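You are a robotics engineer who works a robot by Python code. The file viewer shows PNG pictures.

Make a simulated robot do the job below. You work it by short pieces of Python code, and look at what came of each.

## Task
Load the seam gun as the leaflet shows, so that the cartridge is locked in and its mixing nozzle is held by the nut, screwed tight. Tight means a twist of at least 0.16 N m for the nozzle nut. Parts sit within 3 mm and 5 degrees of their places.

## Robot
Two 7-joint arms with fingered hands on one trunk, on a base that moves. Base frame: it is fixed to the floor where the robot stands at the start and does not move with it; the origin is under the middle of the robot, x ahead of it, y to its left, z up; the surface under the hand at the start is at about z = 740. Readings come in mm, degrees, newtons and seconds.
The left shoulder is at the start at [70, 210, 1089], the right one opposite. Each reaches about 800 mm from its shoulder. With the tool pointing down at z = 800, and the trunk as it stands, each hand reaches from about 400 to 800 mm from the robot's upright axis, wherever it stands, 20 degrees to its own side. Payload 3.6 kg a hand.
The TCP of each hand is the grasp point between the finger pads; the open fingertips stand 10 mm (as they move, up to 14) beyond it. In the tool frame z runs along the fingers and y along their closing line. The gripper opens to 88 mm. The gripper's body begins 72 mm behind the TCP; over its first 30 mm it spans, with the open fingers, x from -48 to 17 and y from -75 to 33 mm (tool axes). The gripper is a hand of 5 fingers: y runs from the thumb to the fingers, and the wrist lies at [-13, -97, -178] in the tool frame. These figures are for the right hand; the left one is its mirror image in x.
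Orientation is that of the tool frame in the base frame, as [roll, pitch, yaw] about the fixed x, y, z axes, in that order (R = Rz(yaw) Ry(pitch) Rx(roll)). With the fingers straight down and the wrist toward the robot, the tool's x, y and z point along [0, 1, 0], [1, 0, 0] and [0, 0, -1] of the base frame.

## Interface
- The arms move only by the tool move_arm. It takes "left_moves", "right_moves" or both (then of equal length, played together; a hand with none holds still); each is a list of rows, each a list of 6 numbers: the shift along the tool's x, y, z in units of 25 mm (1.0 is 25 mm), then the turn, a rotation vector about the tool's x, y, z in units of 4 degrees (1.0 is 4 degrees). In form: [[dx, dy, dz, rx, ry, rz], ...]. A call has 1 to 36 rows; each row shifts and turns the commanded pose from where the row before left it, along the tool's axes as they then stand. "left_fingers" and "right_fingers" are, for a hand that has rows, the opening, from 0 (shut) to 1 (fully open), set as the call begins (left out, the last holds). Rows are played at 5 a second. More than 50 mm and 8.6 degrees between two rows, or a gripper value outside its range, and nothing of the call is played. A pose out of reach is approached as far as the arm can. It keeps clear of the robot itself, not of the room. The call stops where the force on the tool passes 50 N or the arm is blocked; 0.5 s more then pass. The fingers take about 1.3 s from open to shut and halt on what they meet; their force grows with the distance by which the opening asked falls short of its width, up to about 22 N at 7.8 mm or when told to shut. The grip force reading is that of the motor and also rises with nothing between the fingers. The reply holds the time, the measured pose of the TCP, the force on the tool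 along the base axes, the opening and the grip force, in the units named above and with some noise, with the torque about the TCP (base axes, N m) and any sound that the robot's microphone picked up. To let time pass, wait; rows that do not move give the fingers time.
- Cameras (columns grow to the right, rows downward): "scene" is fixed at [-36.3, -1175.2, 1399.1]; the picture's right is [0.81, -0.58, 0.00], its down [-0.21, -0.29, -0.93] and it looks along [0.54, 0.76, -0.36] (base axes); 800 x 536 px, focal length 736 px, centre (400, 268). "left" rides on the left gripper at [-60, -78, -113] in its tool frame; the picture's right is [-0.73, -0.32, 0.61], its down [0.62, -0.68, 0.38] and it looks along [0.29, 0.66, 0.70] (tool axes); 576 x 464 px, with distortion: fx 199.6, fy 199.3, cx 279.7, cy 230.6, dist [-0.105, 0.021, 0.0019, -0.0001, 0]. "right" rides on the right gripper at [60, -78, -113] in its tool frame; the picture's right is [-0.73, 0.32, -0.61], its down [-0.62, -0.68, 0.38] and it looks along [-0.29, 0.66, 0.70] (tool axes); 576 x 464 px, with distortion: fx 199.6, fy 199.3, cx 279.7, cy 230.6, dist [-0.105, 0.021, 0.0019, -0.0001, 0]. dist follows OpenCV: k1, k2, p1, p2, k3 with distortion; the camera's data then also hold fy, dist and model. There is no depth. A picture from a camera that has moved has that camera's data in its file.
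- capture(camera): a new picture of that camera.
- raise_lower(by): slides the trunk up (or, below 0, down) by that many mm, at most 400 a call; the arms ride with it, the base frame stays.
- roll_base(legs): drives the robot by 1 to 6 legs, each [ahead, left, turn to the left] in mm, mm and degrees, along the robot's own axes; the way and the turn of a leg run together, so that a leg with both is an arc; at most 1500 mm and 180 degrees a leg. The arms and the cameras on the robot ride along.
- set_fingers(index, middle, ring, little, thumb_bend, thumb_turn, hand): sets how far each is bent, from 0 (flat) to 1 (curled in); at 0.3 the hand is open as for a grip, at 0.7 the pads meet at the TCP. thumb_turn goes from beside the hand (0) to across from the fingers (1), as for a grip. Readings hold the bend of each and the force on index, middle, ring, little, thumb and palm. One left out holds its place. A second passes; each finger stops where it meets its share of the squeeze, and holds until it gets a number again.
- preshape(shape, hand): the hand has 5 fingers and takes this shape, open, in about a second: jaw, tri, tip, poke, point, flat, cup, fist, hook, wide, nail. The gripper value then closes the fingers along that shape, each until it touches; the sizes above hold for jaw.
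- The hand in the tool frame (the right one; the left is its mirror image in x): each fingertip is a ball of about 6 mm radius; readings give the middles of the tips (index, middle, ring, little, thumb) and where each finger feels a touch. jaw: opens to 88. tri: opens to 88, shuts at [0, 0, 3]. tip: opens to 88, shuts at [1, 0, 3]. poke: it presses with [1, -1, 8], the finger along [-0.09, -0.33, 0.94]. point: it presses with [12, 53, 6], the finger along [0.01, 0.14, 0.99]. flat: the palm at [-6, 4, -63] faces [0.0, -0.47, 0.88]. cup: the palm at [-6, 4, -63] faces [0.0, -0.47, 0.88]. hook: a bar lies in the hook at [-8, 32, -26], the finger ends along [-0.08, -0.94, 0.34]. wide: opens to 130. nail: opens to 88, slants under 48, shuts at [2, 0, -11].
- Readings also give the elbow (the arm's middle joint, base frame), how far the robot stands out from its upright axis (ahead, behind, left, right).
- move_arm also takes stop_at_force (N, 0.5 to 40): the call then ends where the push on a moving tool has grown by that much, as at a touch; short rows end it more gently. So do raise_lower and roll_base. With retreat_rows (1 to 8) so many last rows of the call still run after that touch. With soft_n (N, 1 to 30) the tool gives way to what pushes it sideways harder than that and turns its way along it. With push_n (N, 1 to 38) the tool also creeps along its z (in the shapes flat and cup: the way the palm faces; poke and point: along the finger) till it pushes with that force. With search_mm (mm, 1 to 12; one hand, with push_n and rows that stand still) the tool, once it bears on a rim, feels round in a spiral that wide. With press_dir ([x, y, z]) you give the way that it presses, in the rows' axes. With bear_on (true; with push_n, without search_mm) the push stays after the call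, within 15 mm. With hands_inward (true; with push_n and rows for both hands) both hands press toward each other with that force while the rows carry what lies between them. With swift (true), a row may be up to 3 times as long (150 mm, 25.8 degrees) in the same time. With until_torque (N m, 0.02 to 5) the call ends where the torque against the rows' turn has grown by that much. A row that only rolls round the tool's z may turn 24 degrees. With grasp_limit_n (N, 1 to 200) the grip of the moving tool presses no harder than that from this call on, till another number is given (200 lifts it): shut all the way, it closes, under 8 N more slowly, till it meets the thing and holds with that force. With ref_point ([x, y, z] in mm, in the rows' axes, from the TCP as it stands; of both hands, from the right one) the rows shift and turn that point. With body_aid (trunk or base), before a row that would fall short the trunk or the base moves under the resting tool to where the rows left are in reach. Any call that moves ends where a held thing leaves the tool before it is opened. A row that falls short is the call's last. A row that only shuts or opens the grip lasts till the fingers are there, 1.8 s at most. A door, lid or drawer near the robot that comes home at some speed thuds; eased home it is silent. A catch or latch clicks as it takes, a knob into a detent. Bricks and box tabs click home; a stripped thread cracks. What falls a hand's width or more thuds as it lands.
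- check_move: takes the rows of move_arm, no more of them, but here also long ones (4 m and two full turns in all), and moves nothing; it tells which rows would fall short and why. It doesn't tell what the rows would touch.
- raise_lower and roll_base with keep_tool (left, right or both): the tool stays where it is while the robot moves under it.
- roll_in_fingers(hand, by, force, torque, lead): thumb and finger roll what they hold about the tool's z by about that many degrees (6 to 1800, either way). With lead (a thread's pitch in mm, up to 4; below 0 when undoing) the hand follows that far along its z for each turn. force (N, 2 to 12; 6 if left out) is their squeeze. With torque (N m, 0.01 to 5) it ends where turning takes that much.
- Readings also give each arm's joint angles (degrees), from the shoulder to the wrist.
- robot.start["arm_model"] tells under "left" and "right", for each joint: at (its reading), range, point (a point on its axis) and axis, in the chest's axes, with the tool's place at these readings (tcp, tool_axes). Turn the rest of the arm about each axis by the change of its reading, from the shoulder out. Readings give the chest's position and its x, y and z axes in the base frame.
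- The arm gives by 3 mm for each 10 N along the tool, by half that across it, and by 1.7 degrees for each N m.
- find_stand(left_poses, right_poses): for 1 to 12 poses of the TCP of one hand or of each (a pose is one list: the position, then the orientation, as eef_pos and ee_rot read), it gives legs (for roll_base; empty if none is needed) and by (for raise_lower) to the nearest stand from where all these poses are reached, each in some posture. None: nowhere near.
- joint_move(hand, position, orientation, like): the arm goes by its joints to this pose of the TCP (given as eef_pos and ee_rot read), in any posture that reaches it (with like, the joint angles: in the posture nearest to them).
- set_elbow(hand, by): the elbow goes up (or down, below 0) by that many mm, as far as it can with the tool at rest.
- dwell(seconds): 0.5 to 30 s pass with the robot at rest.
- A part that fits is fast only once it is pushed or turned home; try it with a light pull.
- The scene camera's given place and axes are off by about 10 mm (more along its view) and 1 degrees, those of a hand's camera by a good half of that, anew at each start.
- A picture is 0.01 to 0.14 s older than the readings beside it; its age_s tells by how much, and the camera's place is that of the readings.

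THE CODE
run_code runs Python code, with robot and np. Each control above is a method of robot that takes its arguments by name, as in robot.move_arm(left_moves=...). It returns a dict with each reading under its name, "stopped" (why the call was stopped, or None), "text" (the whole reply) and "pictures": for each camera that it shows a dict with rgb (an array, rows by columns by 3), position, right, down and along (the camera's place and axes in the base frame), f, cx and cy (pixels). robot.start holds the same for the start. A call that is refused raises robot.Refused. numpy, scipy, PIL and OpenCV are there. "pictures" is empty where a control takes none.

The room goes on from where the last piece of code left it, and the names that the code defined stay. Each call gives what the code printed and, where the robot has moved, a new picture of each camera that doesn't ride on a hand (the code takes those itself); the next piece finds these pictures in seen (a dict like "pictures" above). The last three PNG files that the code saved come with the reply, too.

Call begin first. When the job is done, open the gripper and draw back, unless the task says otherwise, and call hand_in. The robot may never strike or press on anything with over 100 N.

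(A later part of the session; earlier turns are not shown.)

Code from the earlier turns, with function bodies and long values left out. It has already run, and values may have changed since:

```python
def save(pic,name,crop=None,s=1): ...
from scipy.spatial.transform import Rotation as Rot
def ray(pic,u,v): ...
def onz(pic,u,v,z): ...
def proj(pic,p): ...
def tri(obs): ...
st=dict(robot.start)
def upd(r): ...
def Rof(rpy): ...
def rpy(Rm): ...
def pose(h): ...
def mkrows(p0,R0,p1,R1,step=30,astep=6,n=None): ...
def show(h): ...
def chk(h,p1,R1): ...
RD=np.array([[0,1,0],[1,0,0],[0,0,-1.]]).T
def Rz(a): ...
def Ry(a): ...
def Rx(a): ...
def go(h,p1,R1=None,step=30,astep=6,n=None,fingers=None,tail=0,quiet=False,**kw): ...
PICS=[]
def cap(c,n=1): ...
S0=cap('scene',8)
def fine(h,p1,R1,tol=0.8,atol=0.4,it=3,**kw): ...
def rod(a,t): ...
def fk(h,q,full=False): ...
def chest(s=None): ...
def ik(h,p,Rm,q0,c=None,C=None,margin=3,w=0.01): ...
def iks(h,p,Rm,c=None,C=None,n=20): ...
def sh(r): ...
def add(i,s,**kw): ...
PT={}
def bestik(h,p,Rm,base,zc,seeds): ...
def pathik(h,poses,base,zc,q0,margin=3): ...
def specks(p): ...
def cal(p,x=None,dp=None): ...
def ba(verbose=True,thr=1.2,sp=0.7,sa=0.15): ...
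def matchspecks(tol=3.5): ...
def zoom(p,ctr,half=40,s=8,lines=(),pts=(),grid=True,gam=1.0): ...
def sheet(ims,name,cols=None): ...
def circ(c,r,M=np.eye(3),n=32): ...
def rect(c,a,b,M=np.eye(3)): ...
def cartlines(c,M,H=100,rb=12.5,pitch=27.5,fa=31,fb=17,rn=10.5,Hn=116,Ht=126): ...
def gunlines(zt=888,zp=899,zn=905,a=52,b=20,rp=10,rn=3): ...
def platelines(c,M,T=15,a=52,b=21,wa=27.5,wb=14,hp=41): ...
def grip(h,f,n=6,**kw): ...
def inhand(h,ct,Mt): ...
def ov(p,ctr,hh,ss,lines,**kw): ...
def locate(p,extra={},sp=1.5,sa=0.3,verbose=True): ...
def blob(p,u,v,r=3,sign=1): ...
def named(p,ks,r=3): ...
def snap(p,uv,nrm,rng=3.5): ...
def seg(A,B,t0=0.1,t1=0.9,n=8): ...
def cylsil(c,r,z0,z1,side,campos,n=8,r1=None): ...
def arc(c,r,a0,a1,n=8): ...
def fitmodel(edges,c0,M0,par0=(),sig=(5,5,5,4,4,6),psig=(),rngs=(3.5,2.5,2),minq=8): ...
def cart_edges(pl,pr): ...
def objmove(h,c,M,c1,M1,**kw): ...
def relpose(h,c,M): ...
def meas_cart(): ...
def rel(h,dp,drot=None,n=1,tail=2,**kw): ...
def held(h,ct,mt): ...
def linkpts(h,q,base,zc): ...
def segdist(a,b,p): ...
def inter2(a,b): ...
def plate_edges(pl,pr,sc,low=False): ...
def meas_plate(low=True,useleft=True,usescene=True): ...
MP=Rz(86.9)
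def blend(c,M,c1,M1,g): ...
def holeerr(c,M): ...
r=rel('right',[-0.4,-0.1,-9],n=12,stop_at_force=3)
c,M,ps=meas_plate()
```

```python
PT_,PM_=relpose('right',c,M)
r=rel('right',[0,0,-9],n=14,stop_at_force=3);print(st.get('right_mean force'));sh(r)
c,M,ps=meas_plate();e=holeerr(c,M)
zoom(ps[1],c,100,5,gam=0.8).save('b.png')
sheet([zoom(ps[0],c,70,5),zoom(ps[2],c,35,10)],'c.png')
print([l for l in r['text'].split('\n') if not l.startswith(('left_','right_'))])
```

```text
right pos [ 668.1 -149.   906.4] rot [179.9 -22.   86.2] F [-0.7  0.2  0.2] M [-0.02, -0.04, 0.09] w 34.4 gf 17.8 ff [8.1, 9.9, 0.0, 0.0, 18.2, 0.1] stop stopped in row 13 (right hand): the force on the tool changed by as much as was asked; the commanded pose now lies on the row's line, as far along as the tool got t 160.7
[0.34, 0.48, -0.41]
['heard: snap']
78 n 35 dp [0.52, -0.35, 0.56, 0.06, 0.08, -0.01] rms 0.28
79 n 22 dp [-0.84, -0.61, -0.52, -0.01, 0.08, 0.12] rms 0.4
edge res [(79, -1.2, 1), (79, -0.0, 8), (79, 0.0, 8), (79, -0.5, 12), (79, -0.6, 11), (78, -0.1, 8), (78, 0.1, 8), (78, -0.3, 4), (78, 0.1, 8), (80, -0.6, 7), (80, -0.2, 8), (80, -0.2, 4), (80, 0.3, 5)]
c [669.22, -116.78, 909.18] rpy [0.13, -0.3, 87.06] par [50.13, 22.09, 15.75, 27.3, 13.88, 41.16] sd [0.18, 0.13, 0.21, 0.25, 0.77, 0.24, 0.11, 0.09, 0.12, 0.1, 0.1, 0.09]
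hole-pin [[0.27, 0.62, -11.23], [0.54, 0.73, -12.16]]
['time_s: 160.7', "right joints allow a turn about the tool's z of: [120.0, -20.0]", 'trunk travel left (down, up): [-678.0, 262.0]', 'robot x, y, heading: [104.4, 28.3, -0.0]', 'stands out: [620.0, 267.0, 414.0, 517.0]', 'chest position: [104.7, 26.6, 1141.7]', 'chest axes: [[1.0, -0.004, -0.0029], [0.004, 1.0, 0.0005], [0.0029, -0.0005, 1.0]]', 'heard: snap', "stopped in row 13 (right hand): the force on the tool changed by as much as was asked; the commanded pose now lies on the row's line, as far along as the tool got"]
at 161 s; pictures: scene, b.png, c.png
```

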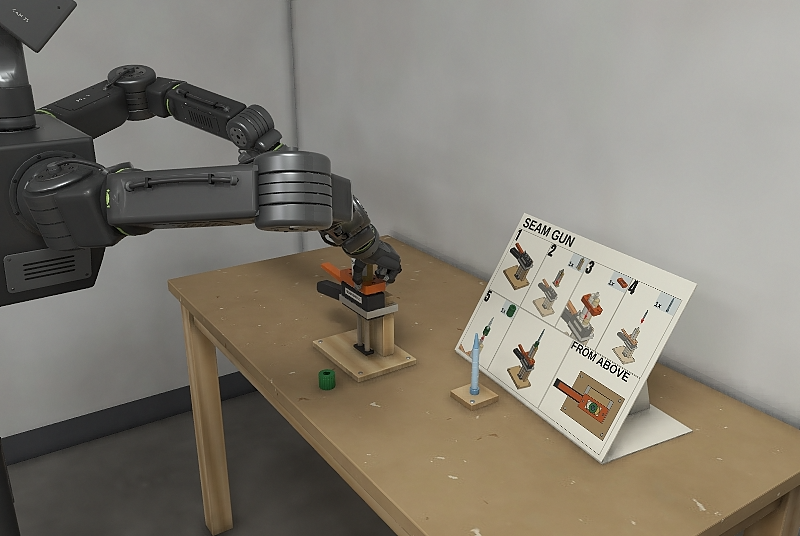

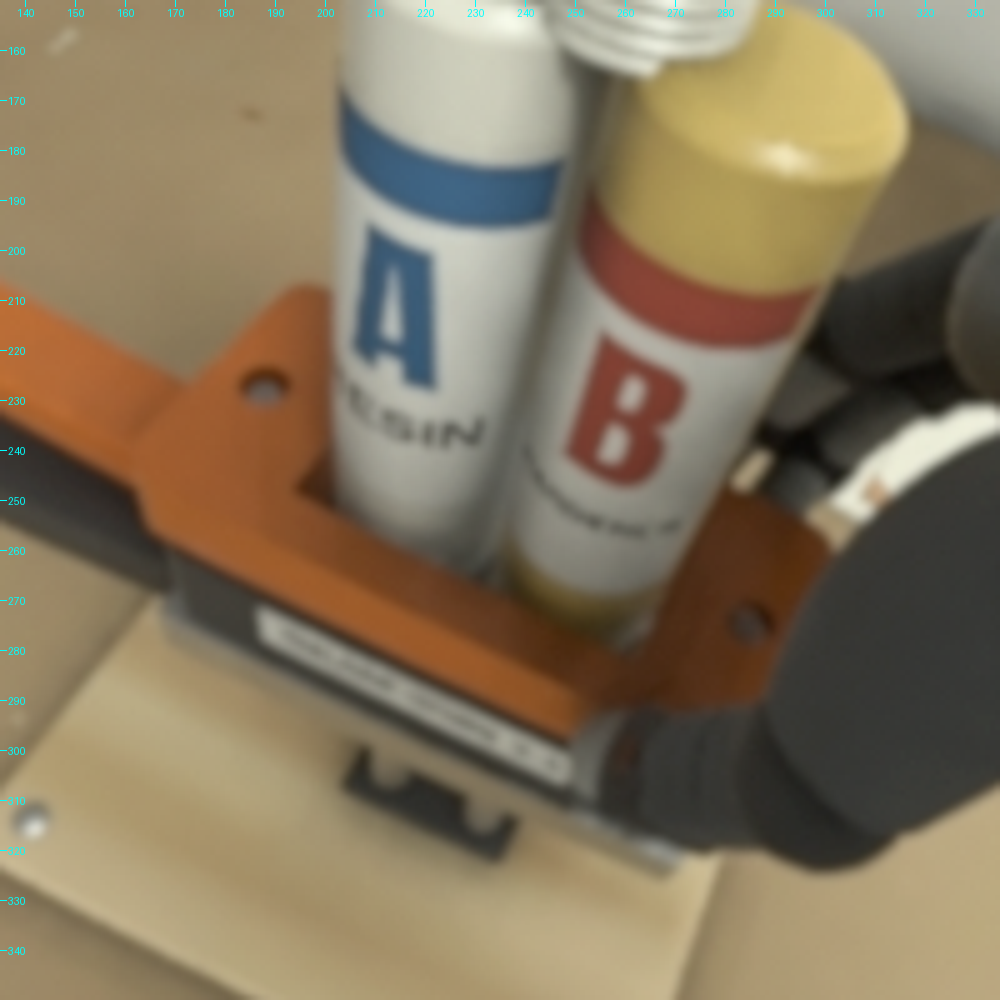

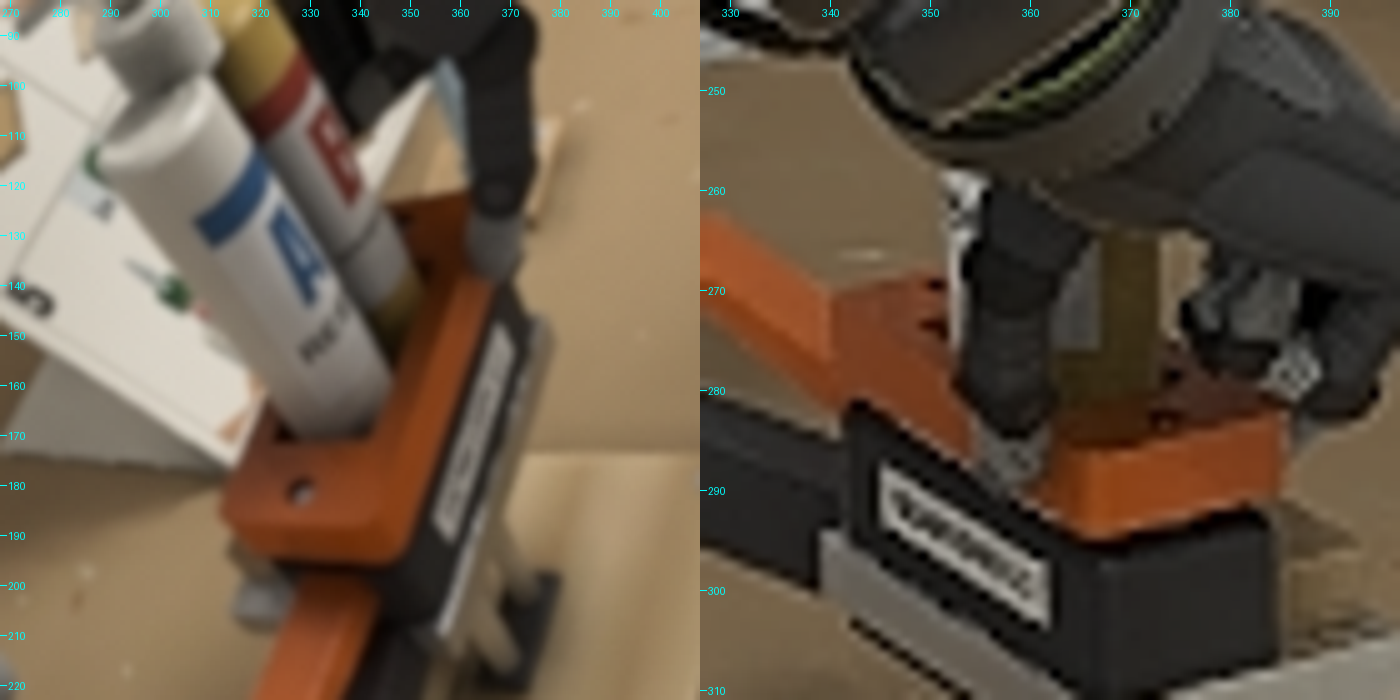

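```python
def other(r): print([l for l in r['text'].split('\n') if not l.startswith(('left_','right_','trunk','robot x','stands','chest','time','left joints','right joints'))])
def push(h,f,n=10,d=(0,0,-1),**kw):
    p0,R0=pose(h)
    r=upd(robot.move_arm(**{h+'_moves':[[0]*6]*n},push_n=f,press_dir=[float(x) for x in R0.T@np.array(d,float)],**kw));show(h);print('mean',st.get(h+'_mean force'));other(r);return r
r=push('right',10,10)
c,M,ps=meas_plate()
r=rel('right',[0,0,8],n=14,stop_at_force=12);print(st.get('right_mean force'));other(r)
r=upd(robot.dwell(seconds=1));show('right');print(st.get('right_mean force'))
c,M,ps=meas_plate()
sheet([zoom(ps[0],c,70,5),zoom(ps[2],c,35,10)],'c.png')
```

```text
right pos [ 667.8 -149.4  905.6] rot [179.8 -21.9  86.3] F [-0.9  0.7  9.9] M [0.05, 0.04, 0.1] w 34.8 gf 18.1 ff [7.9, 10.1, 0.1, 0.0, 19.7, 0.1] stop None t 162.8
mean [-0.99, 0.5, 8.37]
[]
81 n 36 dp [-0.13, -0.78, -0.48, 0.1, 0.05, -0.02] rms 0.29
82 n 22 dp [0.1, -0.2, -0.54, 0.09, 0.09, -0.03] rms 0.44
edge res [(82, -0.1, 2), (82, 0.2, 7), (82, 0.7, 4), (82, 0.5, 8), (82, 0.3, 10), (81, -1.2, 5), (81, 0.1, 8), (81, 0.5, 4), (81, 0.0, 7), (83, 0.1, 6), (83, -0.2, 8), (83, -0.5, 4), (83, 0.3, 5)]
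c [667.59, -116.41, 909.21] rpy [0.62, -0.62, 87.45] par [49.98, 22.73, 15.72, 27.3, 13.88, 41.12] sd [0.24, 0.15, 0.21, 0.25, 0.89, 0.3, 0.18, 0.21, 0.11, 0.1, 0.1, 0.1]
right pos [ 668.2 -149.4  906.7] rot [180.  -21.8  86.1] F [-1.9  3.5 -5.7] M [-0.02, 0.02, 0.03] w 34.7 gf 18.3 ff [7.4, 9.3, 0.1, 0.0, 18.8, 0.0] stop None t 166.2
[-2.16, 2.98, -4.28]
[]
right pos [ 668.2 -149.3  907. ] rot [179.9 -21.9  86.1] F [-1.5  3.  -3.5] M [0.0, -0.01, 0.07] w 33.6 gf 18.4 ff [7.6, 8.5, 0.1, 0.1, 18.5, 0.0] stop None t 167.2
[-2.02, 3.1, -4.78]
84 n 37 dp [-0.41, -0.62, 0.61, 0.01, -0.0, -0.02] rms 0.27
85 n 22 dp [-1.76, -1.01, 0.03, 0.01, 0.02, 0.07] rms 0.41
edge res [(85, -1.1, 2), (85, -0.0, 8), (85, 0.1, 8), (85, -0.4, 12), (85, -0.7, 9), (84, -0.1, 8), (84, 0.1, 8), (84, -0.3, 4), (84, 0.1, 8), (86, -0.6, 7), (86, -0.2, 8), (86, -0.2, 4), (86, 0.3, 5)]
c [669.18, -116.7, 909.17] rpy [0.09, -0.34, 86.84] par [50.11, 22.09, 15.74, 27.3, 13.88, 41.16] sd [0.17, 0.14, 0.21, 0.25, 0.76, 0.23, 0.12, 0.09, 0.12, 0.1, 0.1, 0.09]
at 167 s; pictures: scene, c.png
```

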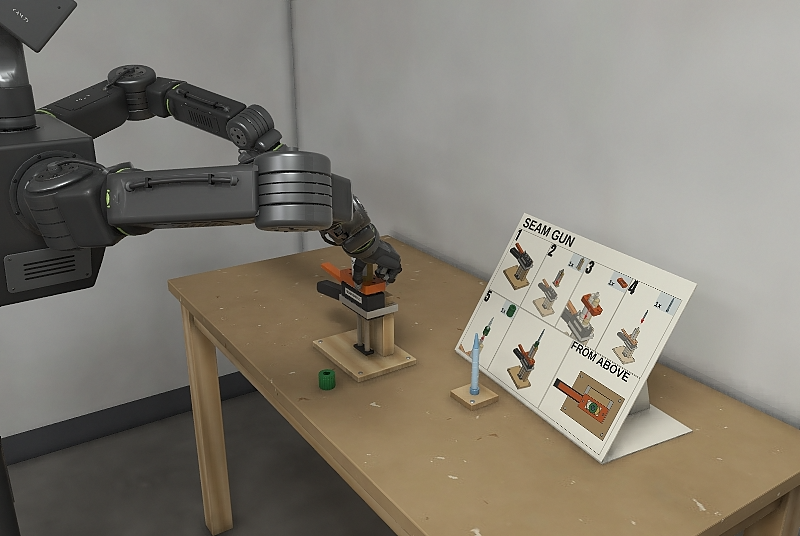

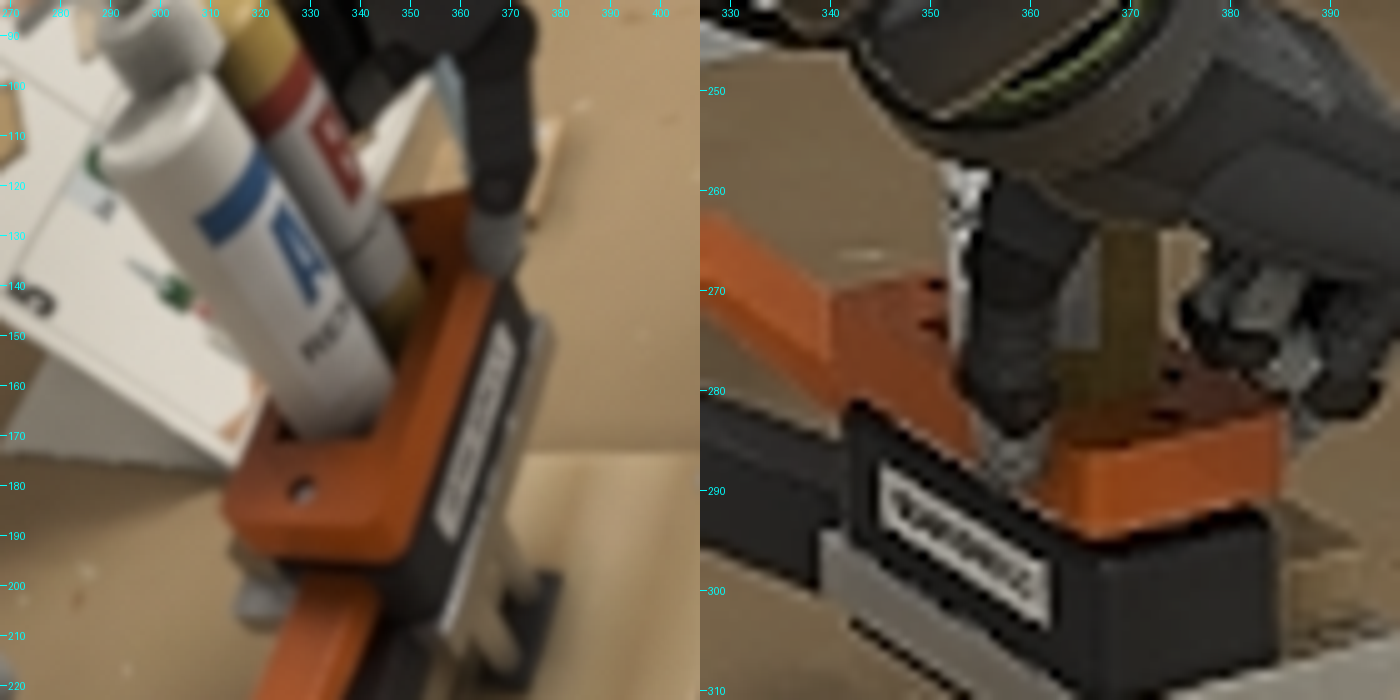

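```python
r=rel('right',[0,0,-2.5],n=2)
r=grip('right',0.62,5)
r=rel('right',[0,-12,25],n=5,tail=0,stop_at_force=4)
r=rel('right',[-5,-60,50],n=6,tail=0,stop_at_force=4);other(r)
r=go('right',[680,-330,990],RD,step=20,tail=2);other(r)
p=cap('right',4);locate(p,named(p,['B','n1','n2'],2));print(p['id'])
save(p,'a.png',None,2)
q=cap('scene',4);sheet([zoom(q,[668,-117,950],50,7),zoom(q,[736,-361,800],50,7)],'b.png')
```

```text
right pos [ 668.1 -149.5  906.5] rot [179.8 -21.9  86.2] F [-0.1  3.5  0.8] M [0.02, -0.02, 0.1] w 33.6 gf 18.8 ff [8.2, 9.1, 0.0, 0.0, 17.9, 0.0] stop None t 168.1
right pos [ 669.3 -150.9  906.8] rot [179.9 -21.9  86.1] F [ 0.2 -0.5  0.4] M [0.04, 0.0, 0.0] w 55.8 gf 0.1 ff [0.0, 0.1, 0.0, 0.0, 0.1, 0.1] stop None t 170.1
[[8.4, 33.0, 3.6], [-7.0, 33.4, 2.5], [-21.2, -6.1, -47.1], [-31.4, -7.4, -53.2], [0.7, -33.7, 3.2]]
right pos [ 669.4 -161.1  932.2] rot [179.8 -21.9  86.1] F [ 0.1  0.5 -0.4] M [-0.03, -0.01, 0.04] w 55.8 gf 0.0 ff [0.0, 0.1, 0.1, 0.1, 0.1, 0.0] stop None t 171.7
right pos [ 663.3 -221.9  982. ] rot [179.9 -21.9  86.1] F [ 0.1 -0.4 -0.1] M [-0.01, -0.01, -0.02] w 55.8 gf 0.0 ff [0.0, 0.1, 0.1, 0.0, 0.0, 0.1] stop None t 175.4
[]
right pos [ 679.2 -331.2  990. ] rot [179.8  -0.2  90.3] F [ 0.2 -0.7  0.1] M [0.0, 0.0, 0.0] w 55.8 gf 0.1 ff [0.0, 0.0, 0.0, 0.0, 0.1, 0.0] stop None t 177.1
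[]
87 n 23 dp [-0.08, -1.0, -0.13, -0.08, 0.1, -0.09] rms 0.35
87
at 177 s; pictures: scene, a.png, b.png
```

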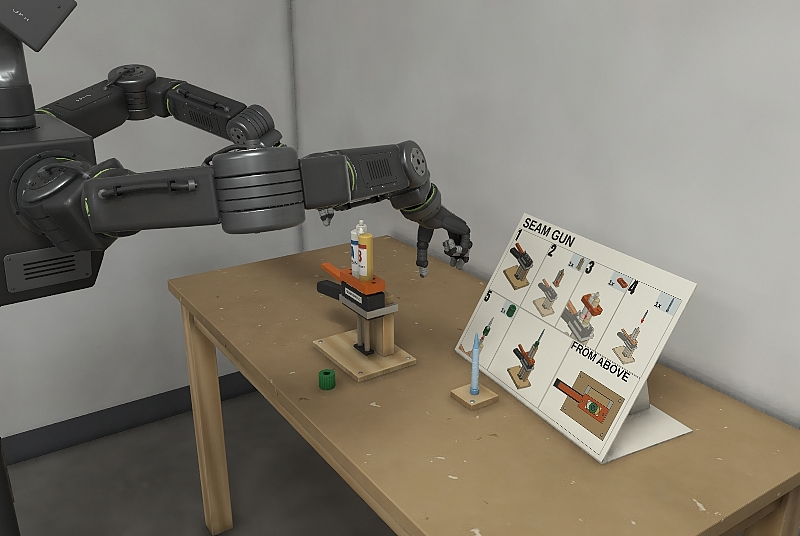

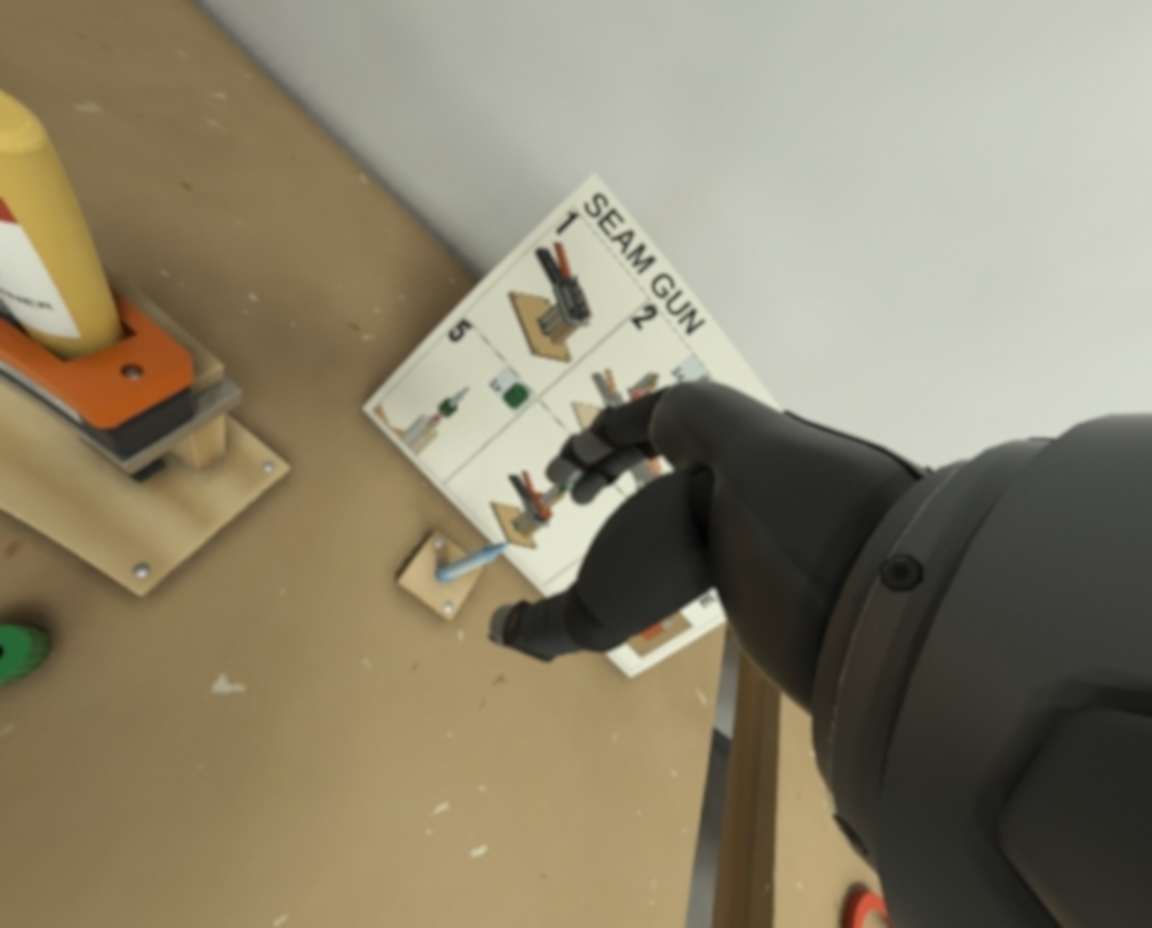

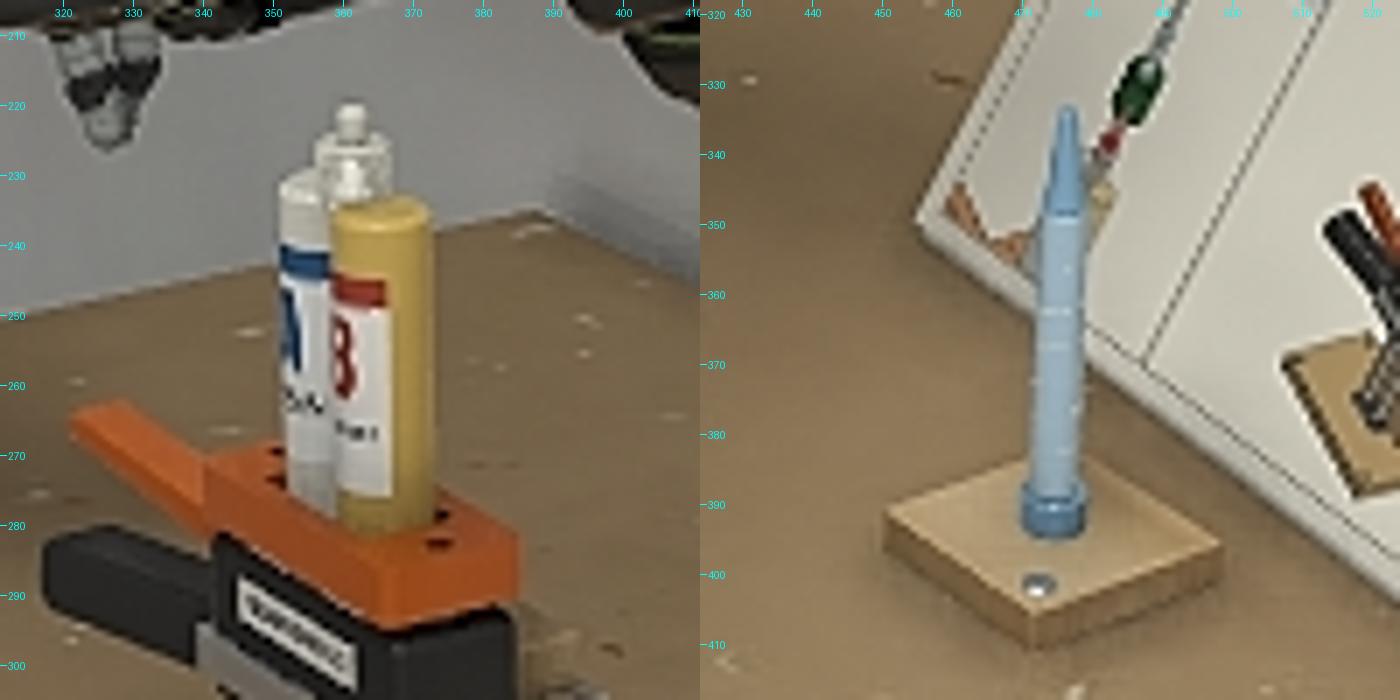

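```python
r=upd(robot.preshape(shape='poke',hand='left'));print(st['left_fingertips'])
Rpk=Rz(-10)@RD@Ry(-25)
tipo=np.array([-1,-1,8.])
tgt=np.array([671.2,-72.5,909.2])
r=go('left',tgt+[0,25,60]-Rpk@tipo,Rpk,step=15,tail=1);other(r)
r=go('left',tgt+[0,2,15]-Rpk@tipo,Rpk,step=8,tail=2,stop_at_force=3);other(r)
p=cap('left',3);save(p,'a.png',None,2)
q=cap('scene',3);zoom(q,[668,-100,950],60,8).save('b.png')
p0,R0=pose('left');print(p0+np.array(st['left_fingertips'])@R0.T)
```

```text
[[-1.8, 0.2, 2.9], [7.5, -2.7, -36.4], [20.5, -5.9, -41.1], [32.3, -7.1, -45.5], [-10.5, 0.0, -31.4]]
left pos [673.7 -43.6 976.6] rot [-179.7   24.8   80.2] F [0.  0.1 0.3] M [0.0, 0.0, -0.03] w 0.0 gf 0.1 ff [0.0, 0.0, 0.1, 0.0, 0.0, 0.1] stop None t 180.7
[]
left pos [672.3 -67.3 931.6] rot [179.7  25.   79.9] F [0.3 0.1 0.5] M [0.01, -0.01, 0.02] w 0.0 gf 0.0 ff [0.1, 0.0, 0.1, 0.0, 0.1, 0.0] stop None t 183.3
[]
[[672.1 -70.4 930.3]
 [673.2 -43.  964.1]
 [672.7 -27.9 964.8]
 [674.1 -16.9 965.2]
 [672.  -57.7 963.7]]
at 183 s; pictures: scene, a.png, b.png
```

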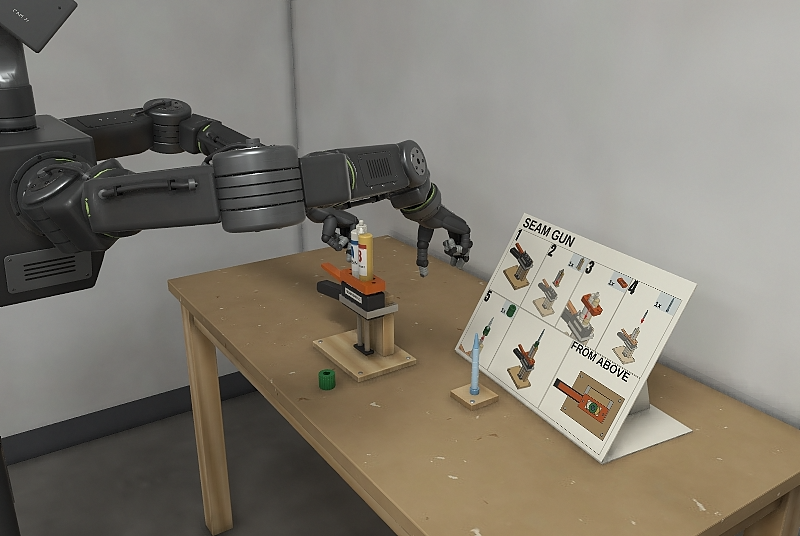

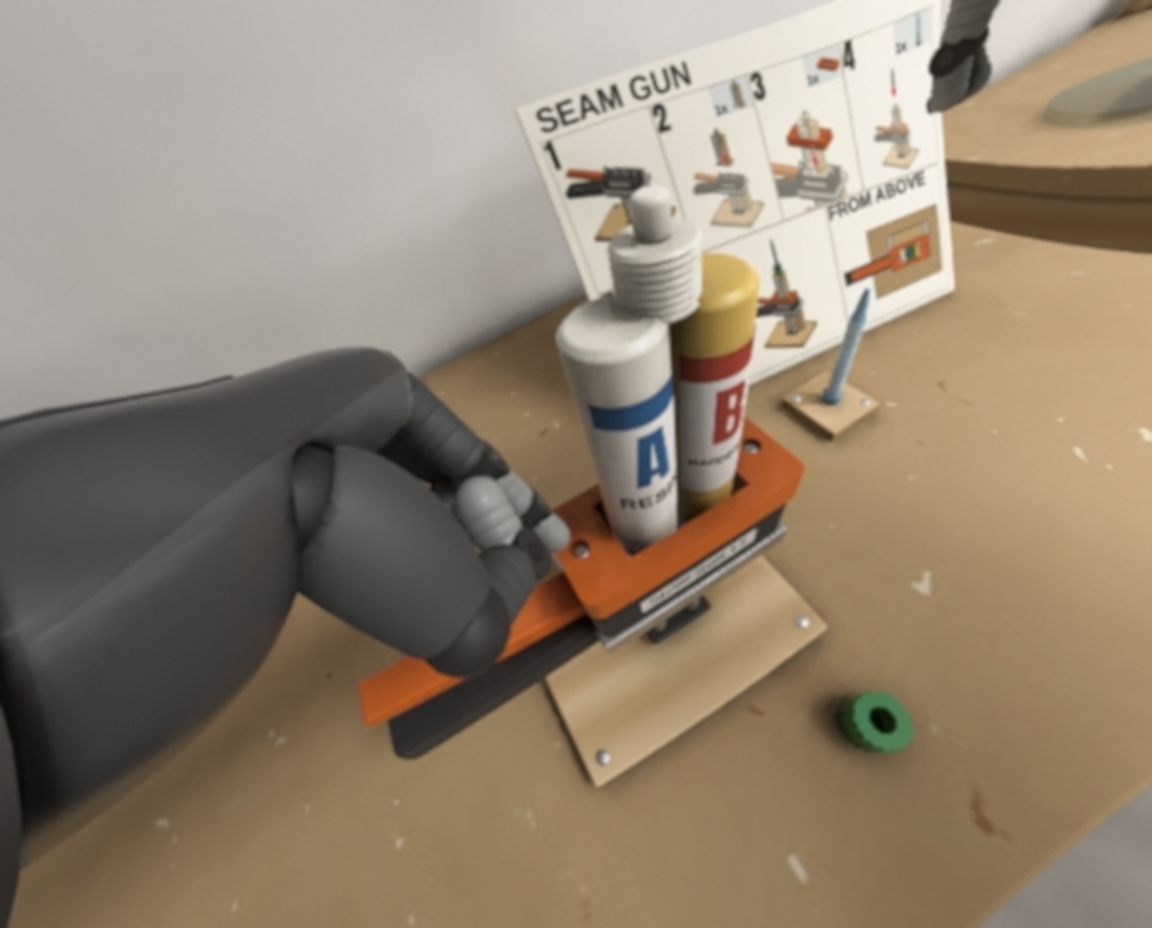

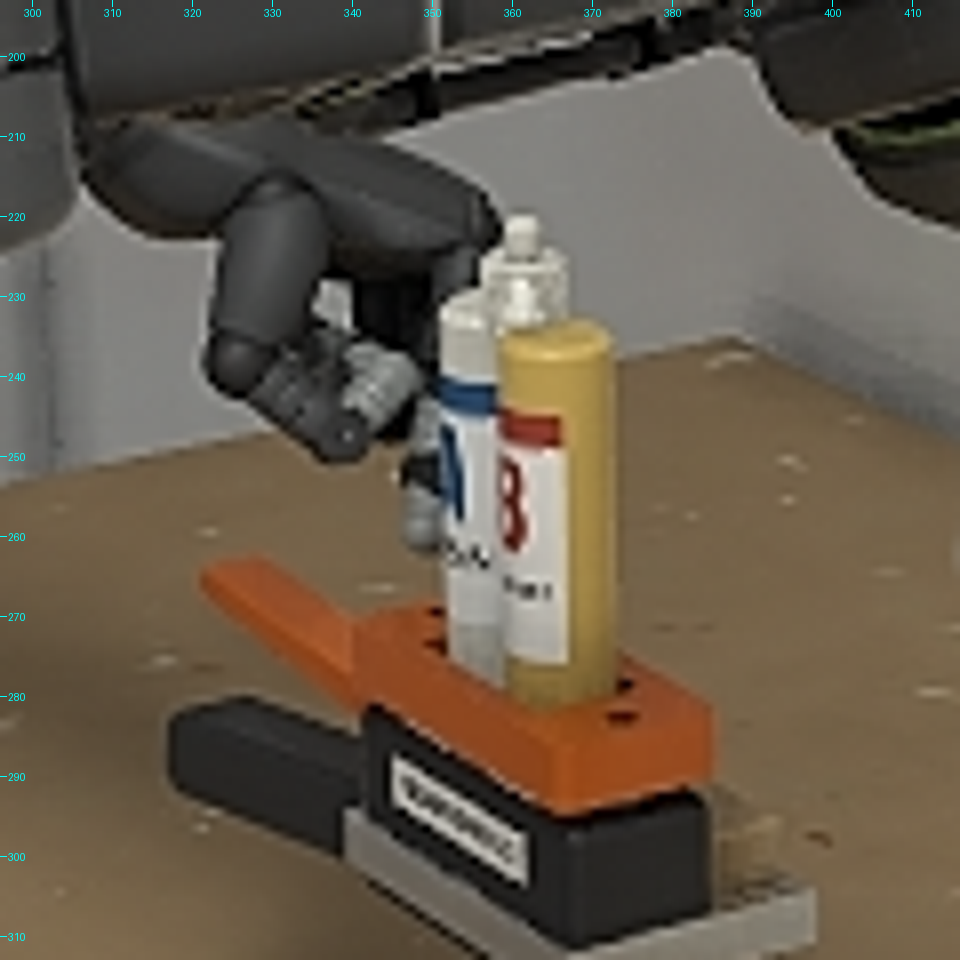

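```python
r=rel('left',[0,-6,-8],n=3,tail=0,stop_at_force=3)
r=rel('left',[0,0,-12],n=10,tail=0,stop_at_force=3);other(r)
r=push('left',12,10)
p0,R0=pose('left');print(p0+np.array(st['left_fingertips'][0])@R0.T)
r=rel('left',[0,15,40],n=5,tail=0);other(r)
r=go('left',[640,40,1060],Rz(-40)@RD,step=20,tail=1)
r=upd(robot.preshape(shape='tri',hand='left'))
r=go('right',[736,-360.5,900],RD,step=15,fingers=0.45,tail=2);other(r)
p=cap('right',4);locate(p,named(p,['n2'],2));print(p['id'])
def nozlines(c,M=np.eye(3),L=116):
    c=np.array(c);f=lambda z:c+M@np.array([0,0,z])
    return [circ(f(0),7.5,M),circ(f(10),7.5,M),circ(f(86),5.7,M),circ(f(L),2,M),np.array([f(0),f(L)])]
NB=np.array([736.2,-360.7,749.5])
sheet([zoom(p,[736,-361,810],50,7,nozlines(NB)),zoom(S0,[736,-361,810],50,7,nozlines(NB)),zoom(PICS[4],[736,-361,810],35,10,nozlines(NB)),zoom(PICS[7],[736,-361,810],35,10,nozlines(NB))],'a.png',2)
```

```text
left pos [672.2 -72.4 921.7] rot [179.8  25.   79.9] F [ 0.6  0.4 -0.7] M [-0.03, 0.03, 0.01] w 0.0 gf 0.0 ff [0.0, 0.0, 0.0, 0.0, 0.0, 0.0] stop None t 184.4
left pos [672.4 -72.8 915. ] rot [179.8  25.   79.9] F [-1.9  0.   1.1] M [0.01, 0.02, 0.03] w 0.0 gf 0.1 ff [2.4, 0.0, 0.0, 0.1, 0.1, 0.0] stop stopped in row 8 (left hand): the force on the tool changed by as much as was asked; the commanded pose now lies on the row's line, as far along as the tool got t 186.5
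["stopped in row 8 (left hand): the force on the tool changed by as much as was asked; the commanded pose now lies on the row's line, as far along as the tool got"]
left pos [672.5 -71.3 915.5] rot [179.5  25.2  79.7] F [-1.1  1.2 13.1] M [-0.01, -0.02, 0.01] w 0.0 gf 0.0 ff [20.0, 0.1, 0.1, 0.1, 0.0, 0.0] stop None t 188.9
mean [-0.43, 0.87, 10.96]
[]
[671.4 -74.5 915.1]
left pos [673.3 -56.5 948.6] rot [179.8  25.   79.9] F [ 0.3  0.3 -0.3] M [0.02, -0.01, -0.02] w 0.0 gf 0.2 ff [0.0, 0.0, 0.0, 0.1, 0.0, 0.0] stop None t 190.4
[]
left pos [ 640.8   39.3 1062. ] rot [179.5   0.   49.9] F [-0.6  0.4 -1. ] M [0.02, -0.02, 0.01] w 0.0 gf 0.1 ff [0.0, 0.0, 0.0, 0.0, 0.0, 0.0] stop None t 192.5
right pos [ 738.  -360.8  899.8] rot [179.8  -0.2  89.8] F [ 0.  -0.6 -0.3] M [0.0, 0.0, 0.02] w 39.3 gf 0.1 ff [0.1, 0.1, 0.1, 0.0, 0.1, 0.1] stop None t 195.6
[]
91 n 13 dp [0.33, 0.44, 0.73, 0.03, -0.08, -0.03] rms 0.13
91
at 196 s; pictures: scene, a.png
```

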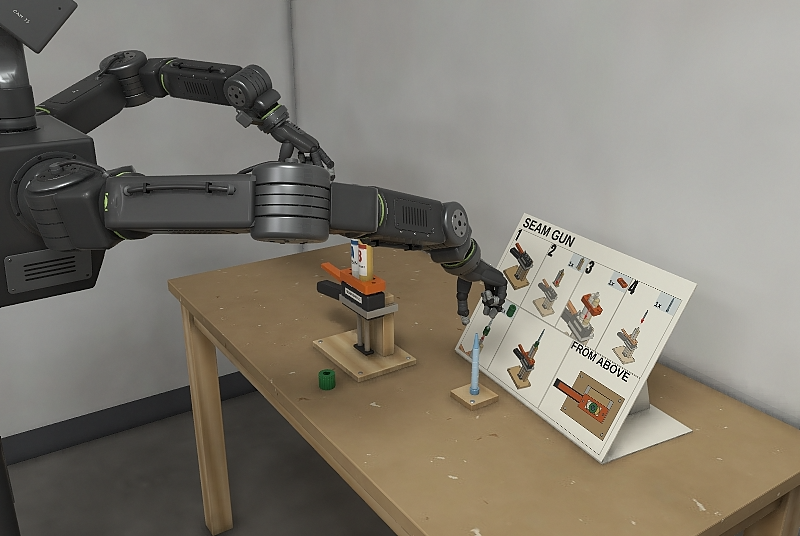

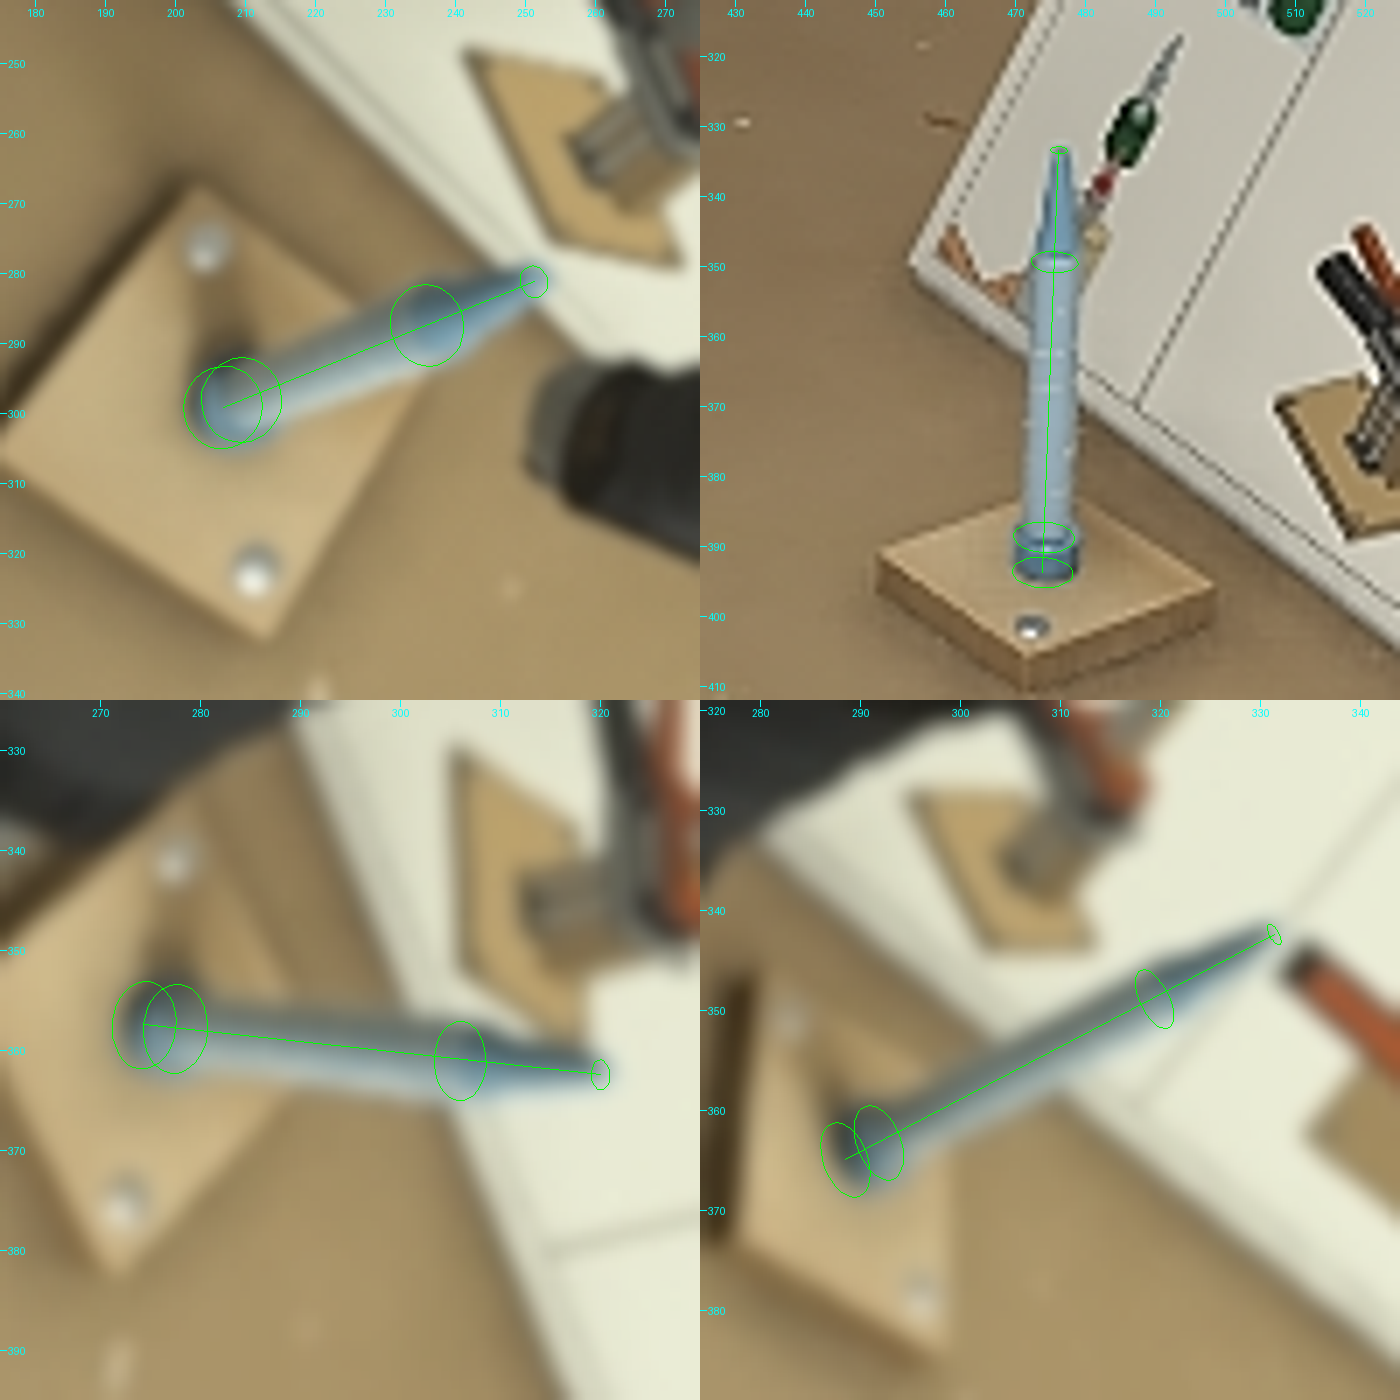

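```python
NB=np.array([736.6,-361,751])
r=go('right',[736.6,-361,850],RD,step=8,stop_at_force=3,tail=1)
r=go('right',[736.8,-361,819],RD,step=6,stop_at_force=3,tail=2);other(r)
r=grip('right',0.26,4)
p=cap('right',4);locate(p,named(p,['n2'],2));print(p['id'])
def nozlines(c,M=np.eye(3),L=115):
    c=np.array(c);f=lambda z:c+M@np.array([0,0,z])
    return [circ(f(0),7.7,M),circ(f(8),7.7,M),circ(f(85),6,M),circ(f(L),2,M),np.array([f(0),f(L)])]
zoom(p,[736,-361,810],90,6,nozlines(NB)).save('a.png')
q=cap('scene',3);zoom(q,[736,-361,820],50,8,nozlines(NB)).save('b.png')
p0,R0=pose('right');print(p0+np.array(st['right_fingertips'])@R0.T)
```

```text
right pos [ 734.6 -362.   849.4] rot [-179.7    0.2   90.3] F [ 0.5 -0.2  0.1] M [0.0, -0.02, 0.01] w 39.3 gf 0.0 ff [0.2, 0.0, 0.0, 0.0, 0.1, 0.1] stop None t 198.6
right pos [ 737.8 -359.5  819.8] rot [-179.6    0.2   89.9] F [0.6 0.6 0. ] M [-0.01, 0.03, 0.0] w 39.3 gf 0.2 ff [0.0, 0.0, 0.0, 0.1, 0.0, 0.1] stop None t 200.3
[]
right pos [ 737.8 -359.7  819.9] rot [-179.7    0.2   89.9] F [-0.2  0.6  1. ] M [-0.01, 0.0, 0.02] w 22.2 gf 0.0 ff [0.0, 0.0, 0.0, 0.0, 0.0, 0.1] stop None t 201.9
[[6.8, 17.5, 2.8], [-6.7, 17.9, 4.2], [-21.0, -6.6, -46.7], [-31.0, -7.0, -51.2], [-0.2, -17.9, 2.4]]
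92 n 11 dp [-0.15, 1.03, 1.33, 0.14, -0.02, 0.01] rms 0.26
92
[[ 755.3 -352.9  817. ]
 [ 755.7 -366.4  815.6]
 [ 731.4 -380.5  866.7]
 [ 731.  -390.5  871.2]
 [ 719.9 -359.9  817.6]]
at 202 s; pictures: scene, a.png, b.png
```

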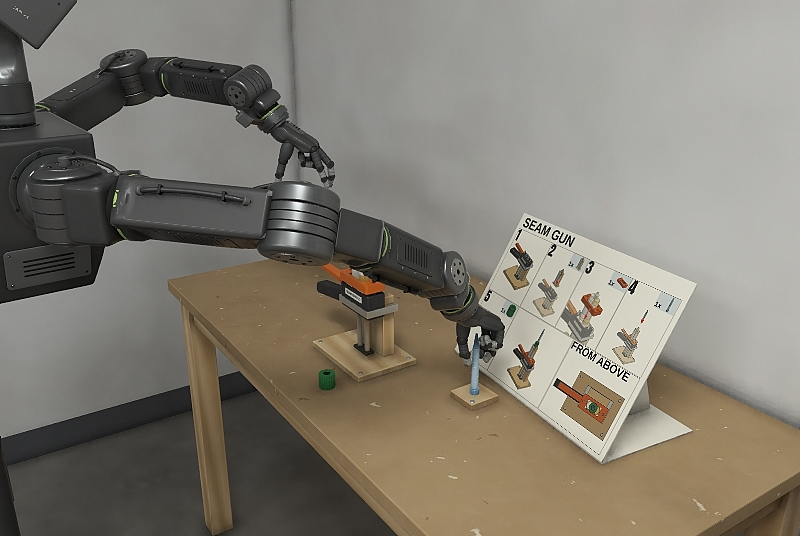

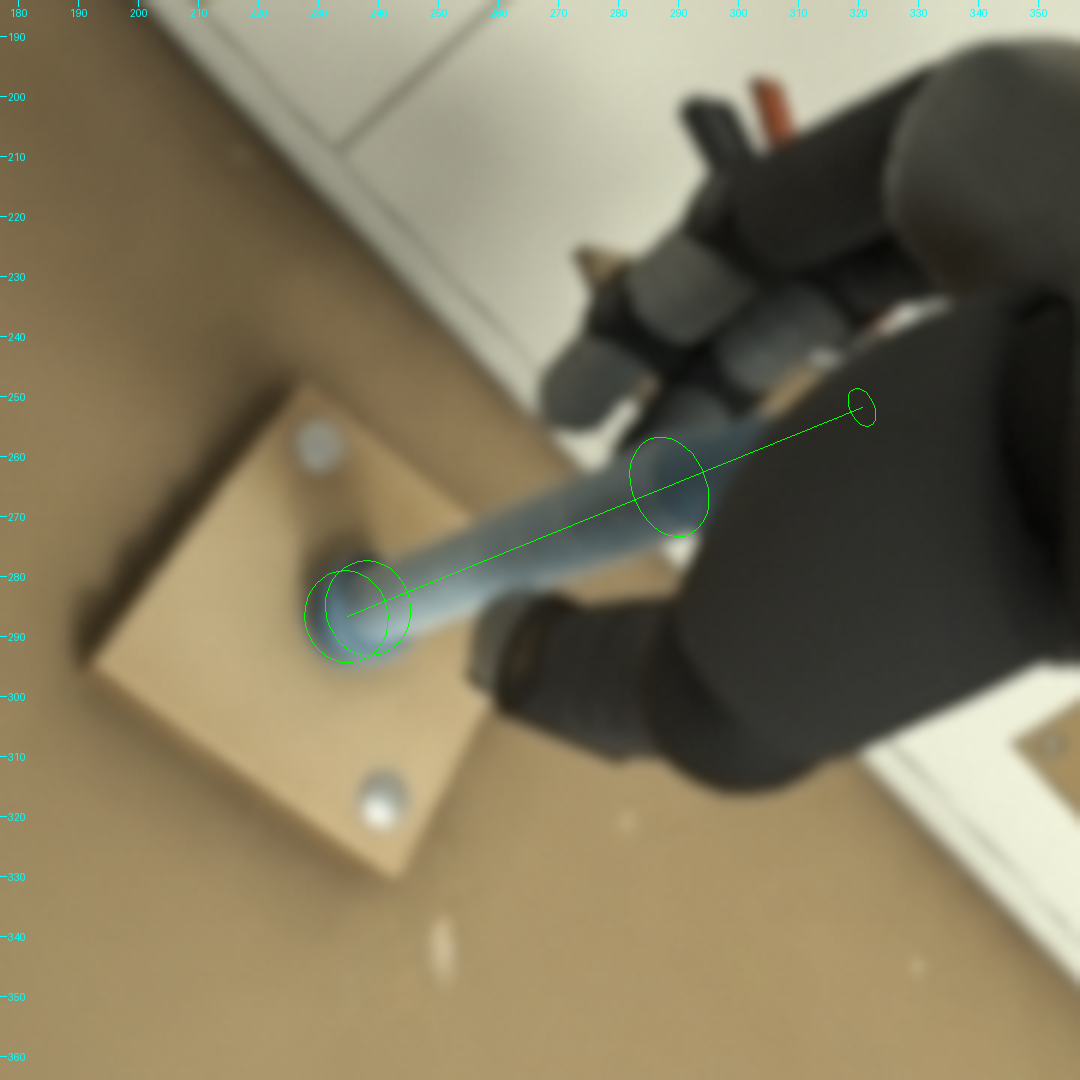

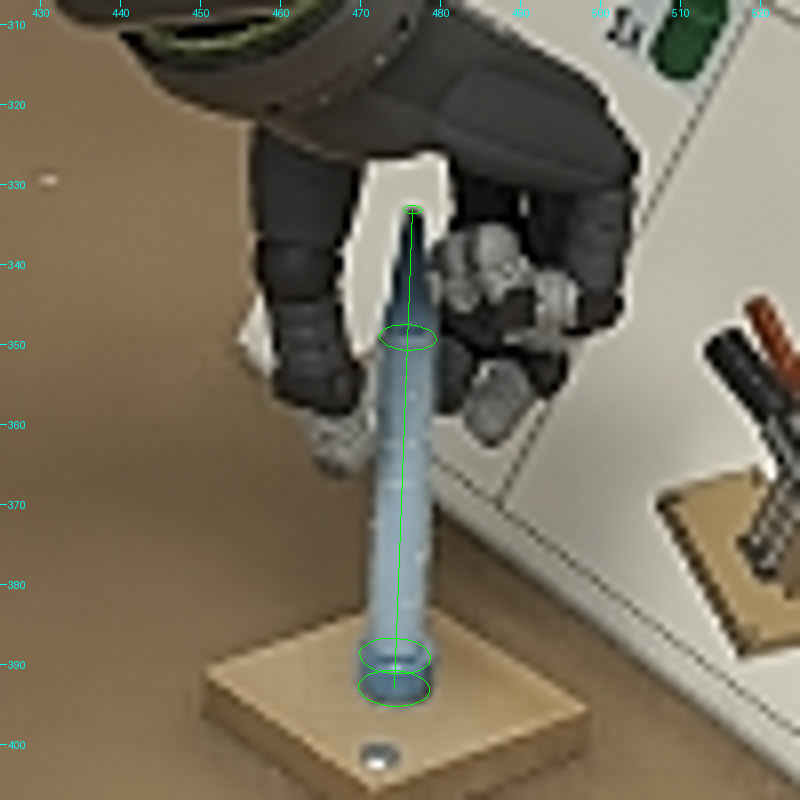

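```python
r=grip('right',0.0,8,grasp_limit_n=3);print(st.get('right_touch'),st['right_mean force'])
r=grip('right',0.0,5,grasp_limit_n=10);print(st.get('right_touch'),st['right_mean force'])
p=cap('right',3);locate(p,named(p,['n2'],2))
q=cap('scene',3)
sheet([zoom(p,[736,-361,810],58,6,nozlines(NB)),zoom(q,[736,-361,810],44,8,nozlines(NB))],'a.png')
```

```text
right pos [ 737.8 -359.7  820. ] rot [-179.7    0.2   89.9] F [-0.9 -0.3  0.1] M [-0.01, -0.02, -0.05] w 3.6 gf 3.0 ff [1.3, 2.7, 0.0, 0.0, 3.8, 0.0] stop None t 204.3
[[7.8, 7.3, 3.6], [-6.6, 7.1, 4.0], [-20.5, -4.5, -49.7], [-30.1, -6.2, -54.3], [0.3, -10.9, 3.6]]
[[4.3, 4.2, 3.7], [-4.1, 3.9, 4.0], None, None, [0.8, -6.0, 2.8]] [0.08, 0.05, 0.12]
right pos [ 737.8 -359.8  819.9] rot [-179.7    0.2   89.9] F [ 0.1  0.3 -0.5] M [-0.01, 0.03, -0.02] w 3.5 gf 7.2 ff [3.3, 5.0, 0.0, 0.0, 7.6, 0.0] stop None t 205.5
[[6.9, 6.7, 2.8], [-7.4, 4.8, 2.8], [-21.4, -5.2, -54.1], [-30.9, -4.9, -59.3], [1.4, -10.2, 3.1]]
[[4.3, 3.9, 2.8], [-5.2, 2.7, 5.3], None, None, [-0.1, -5.6, 2.8]] [0.05, -0.05, -0.26]
94 n 11 dp [-0.19, 0.96, 1.26, 0.14, -0.02, -0.0] rms 0.2
at 206 s; pictures: scene, a.png
```

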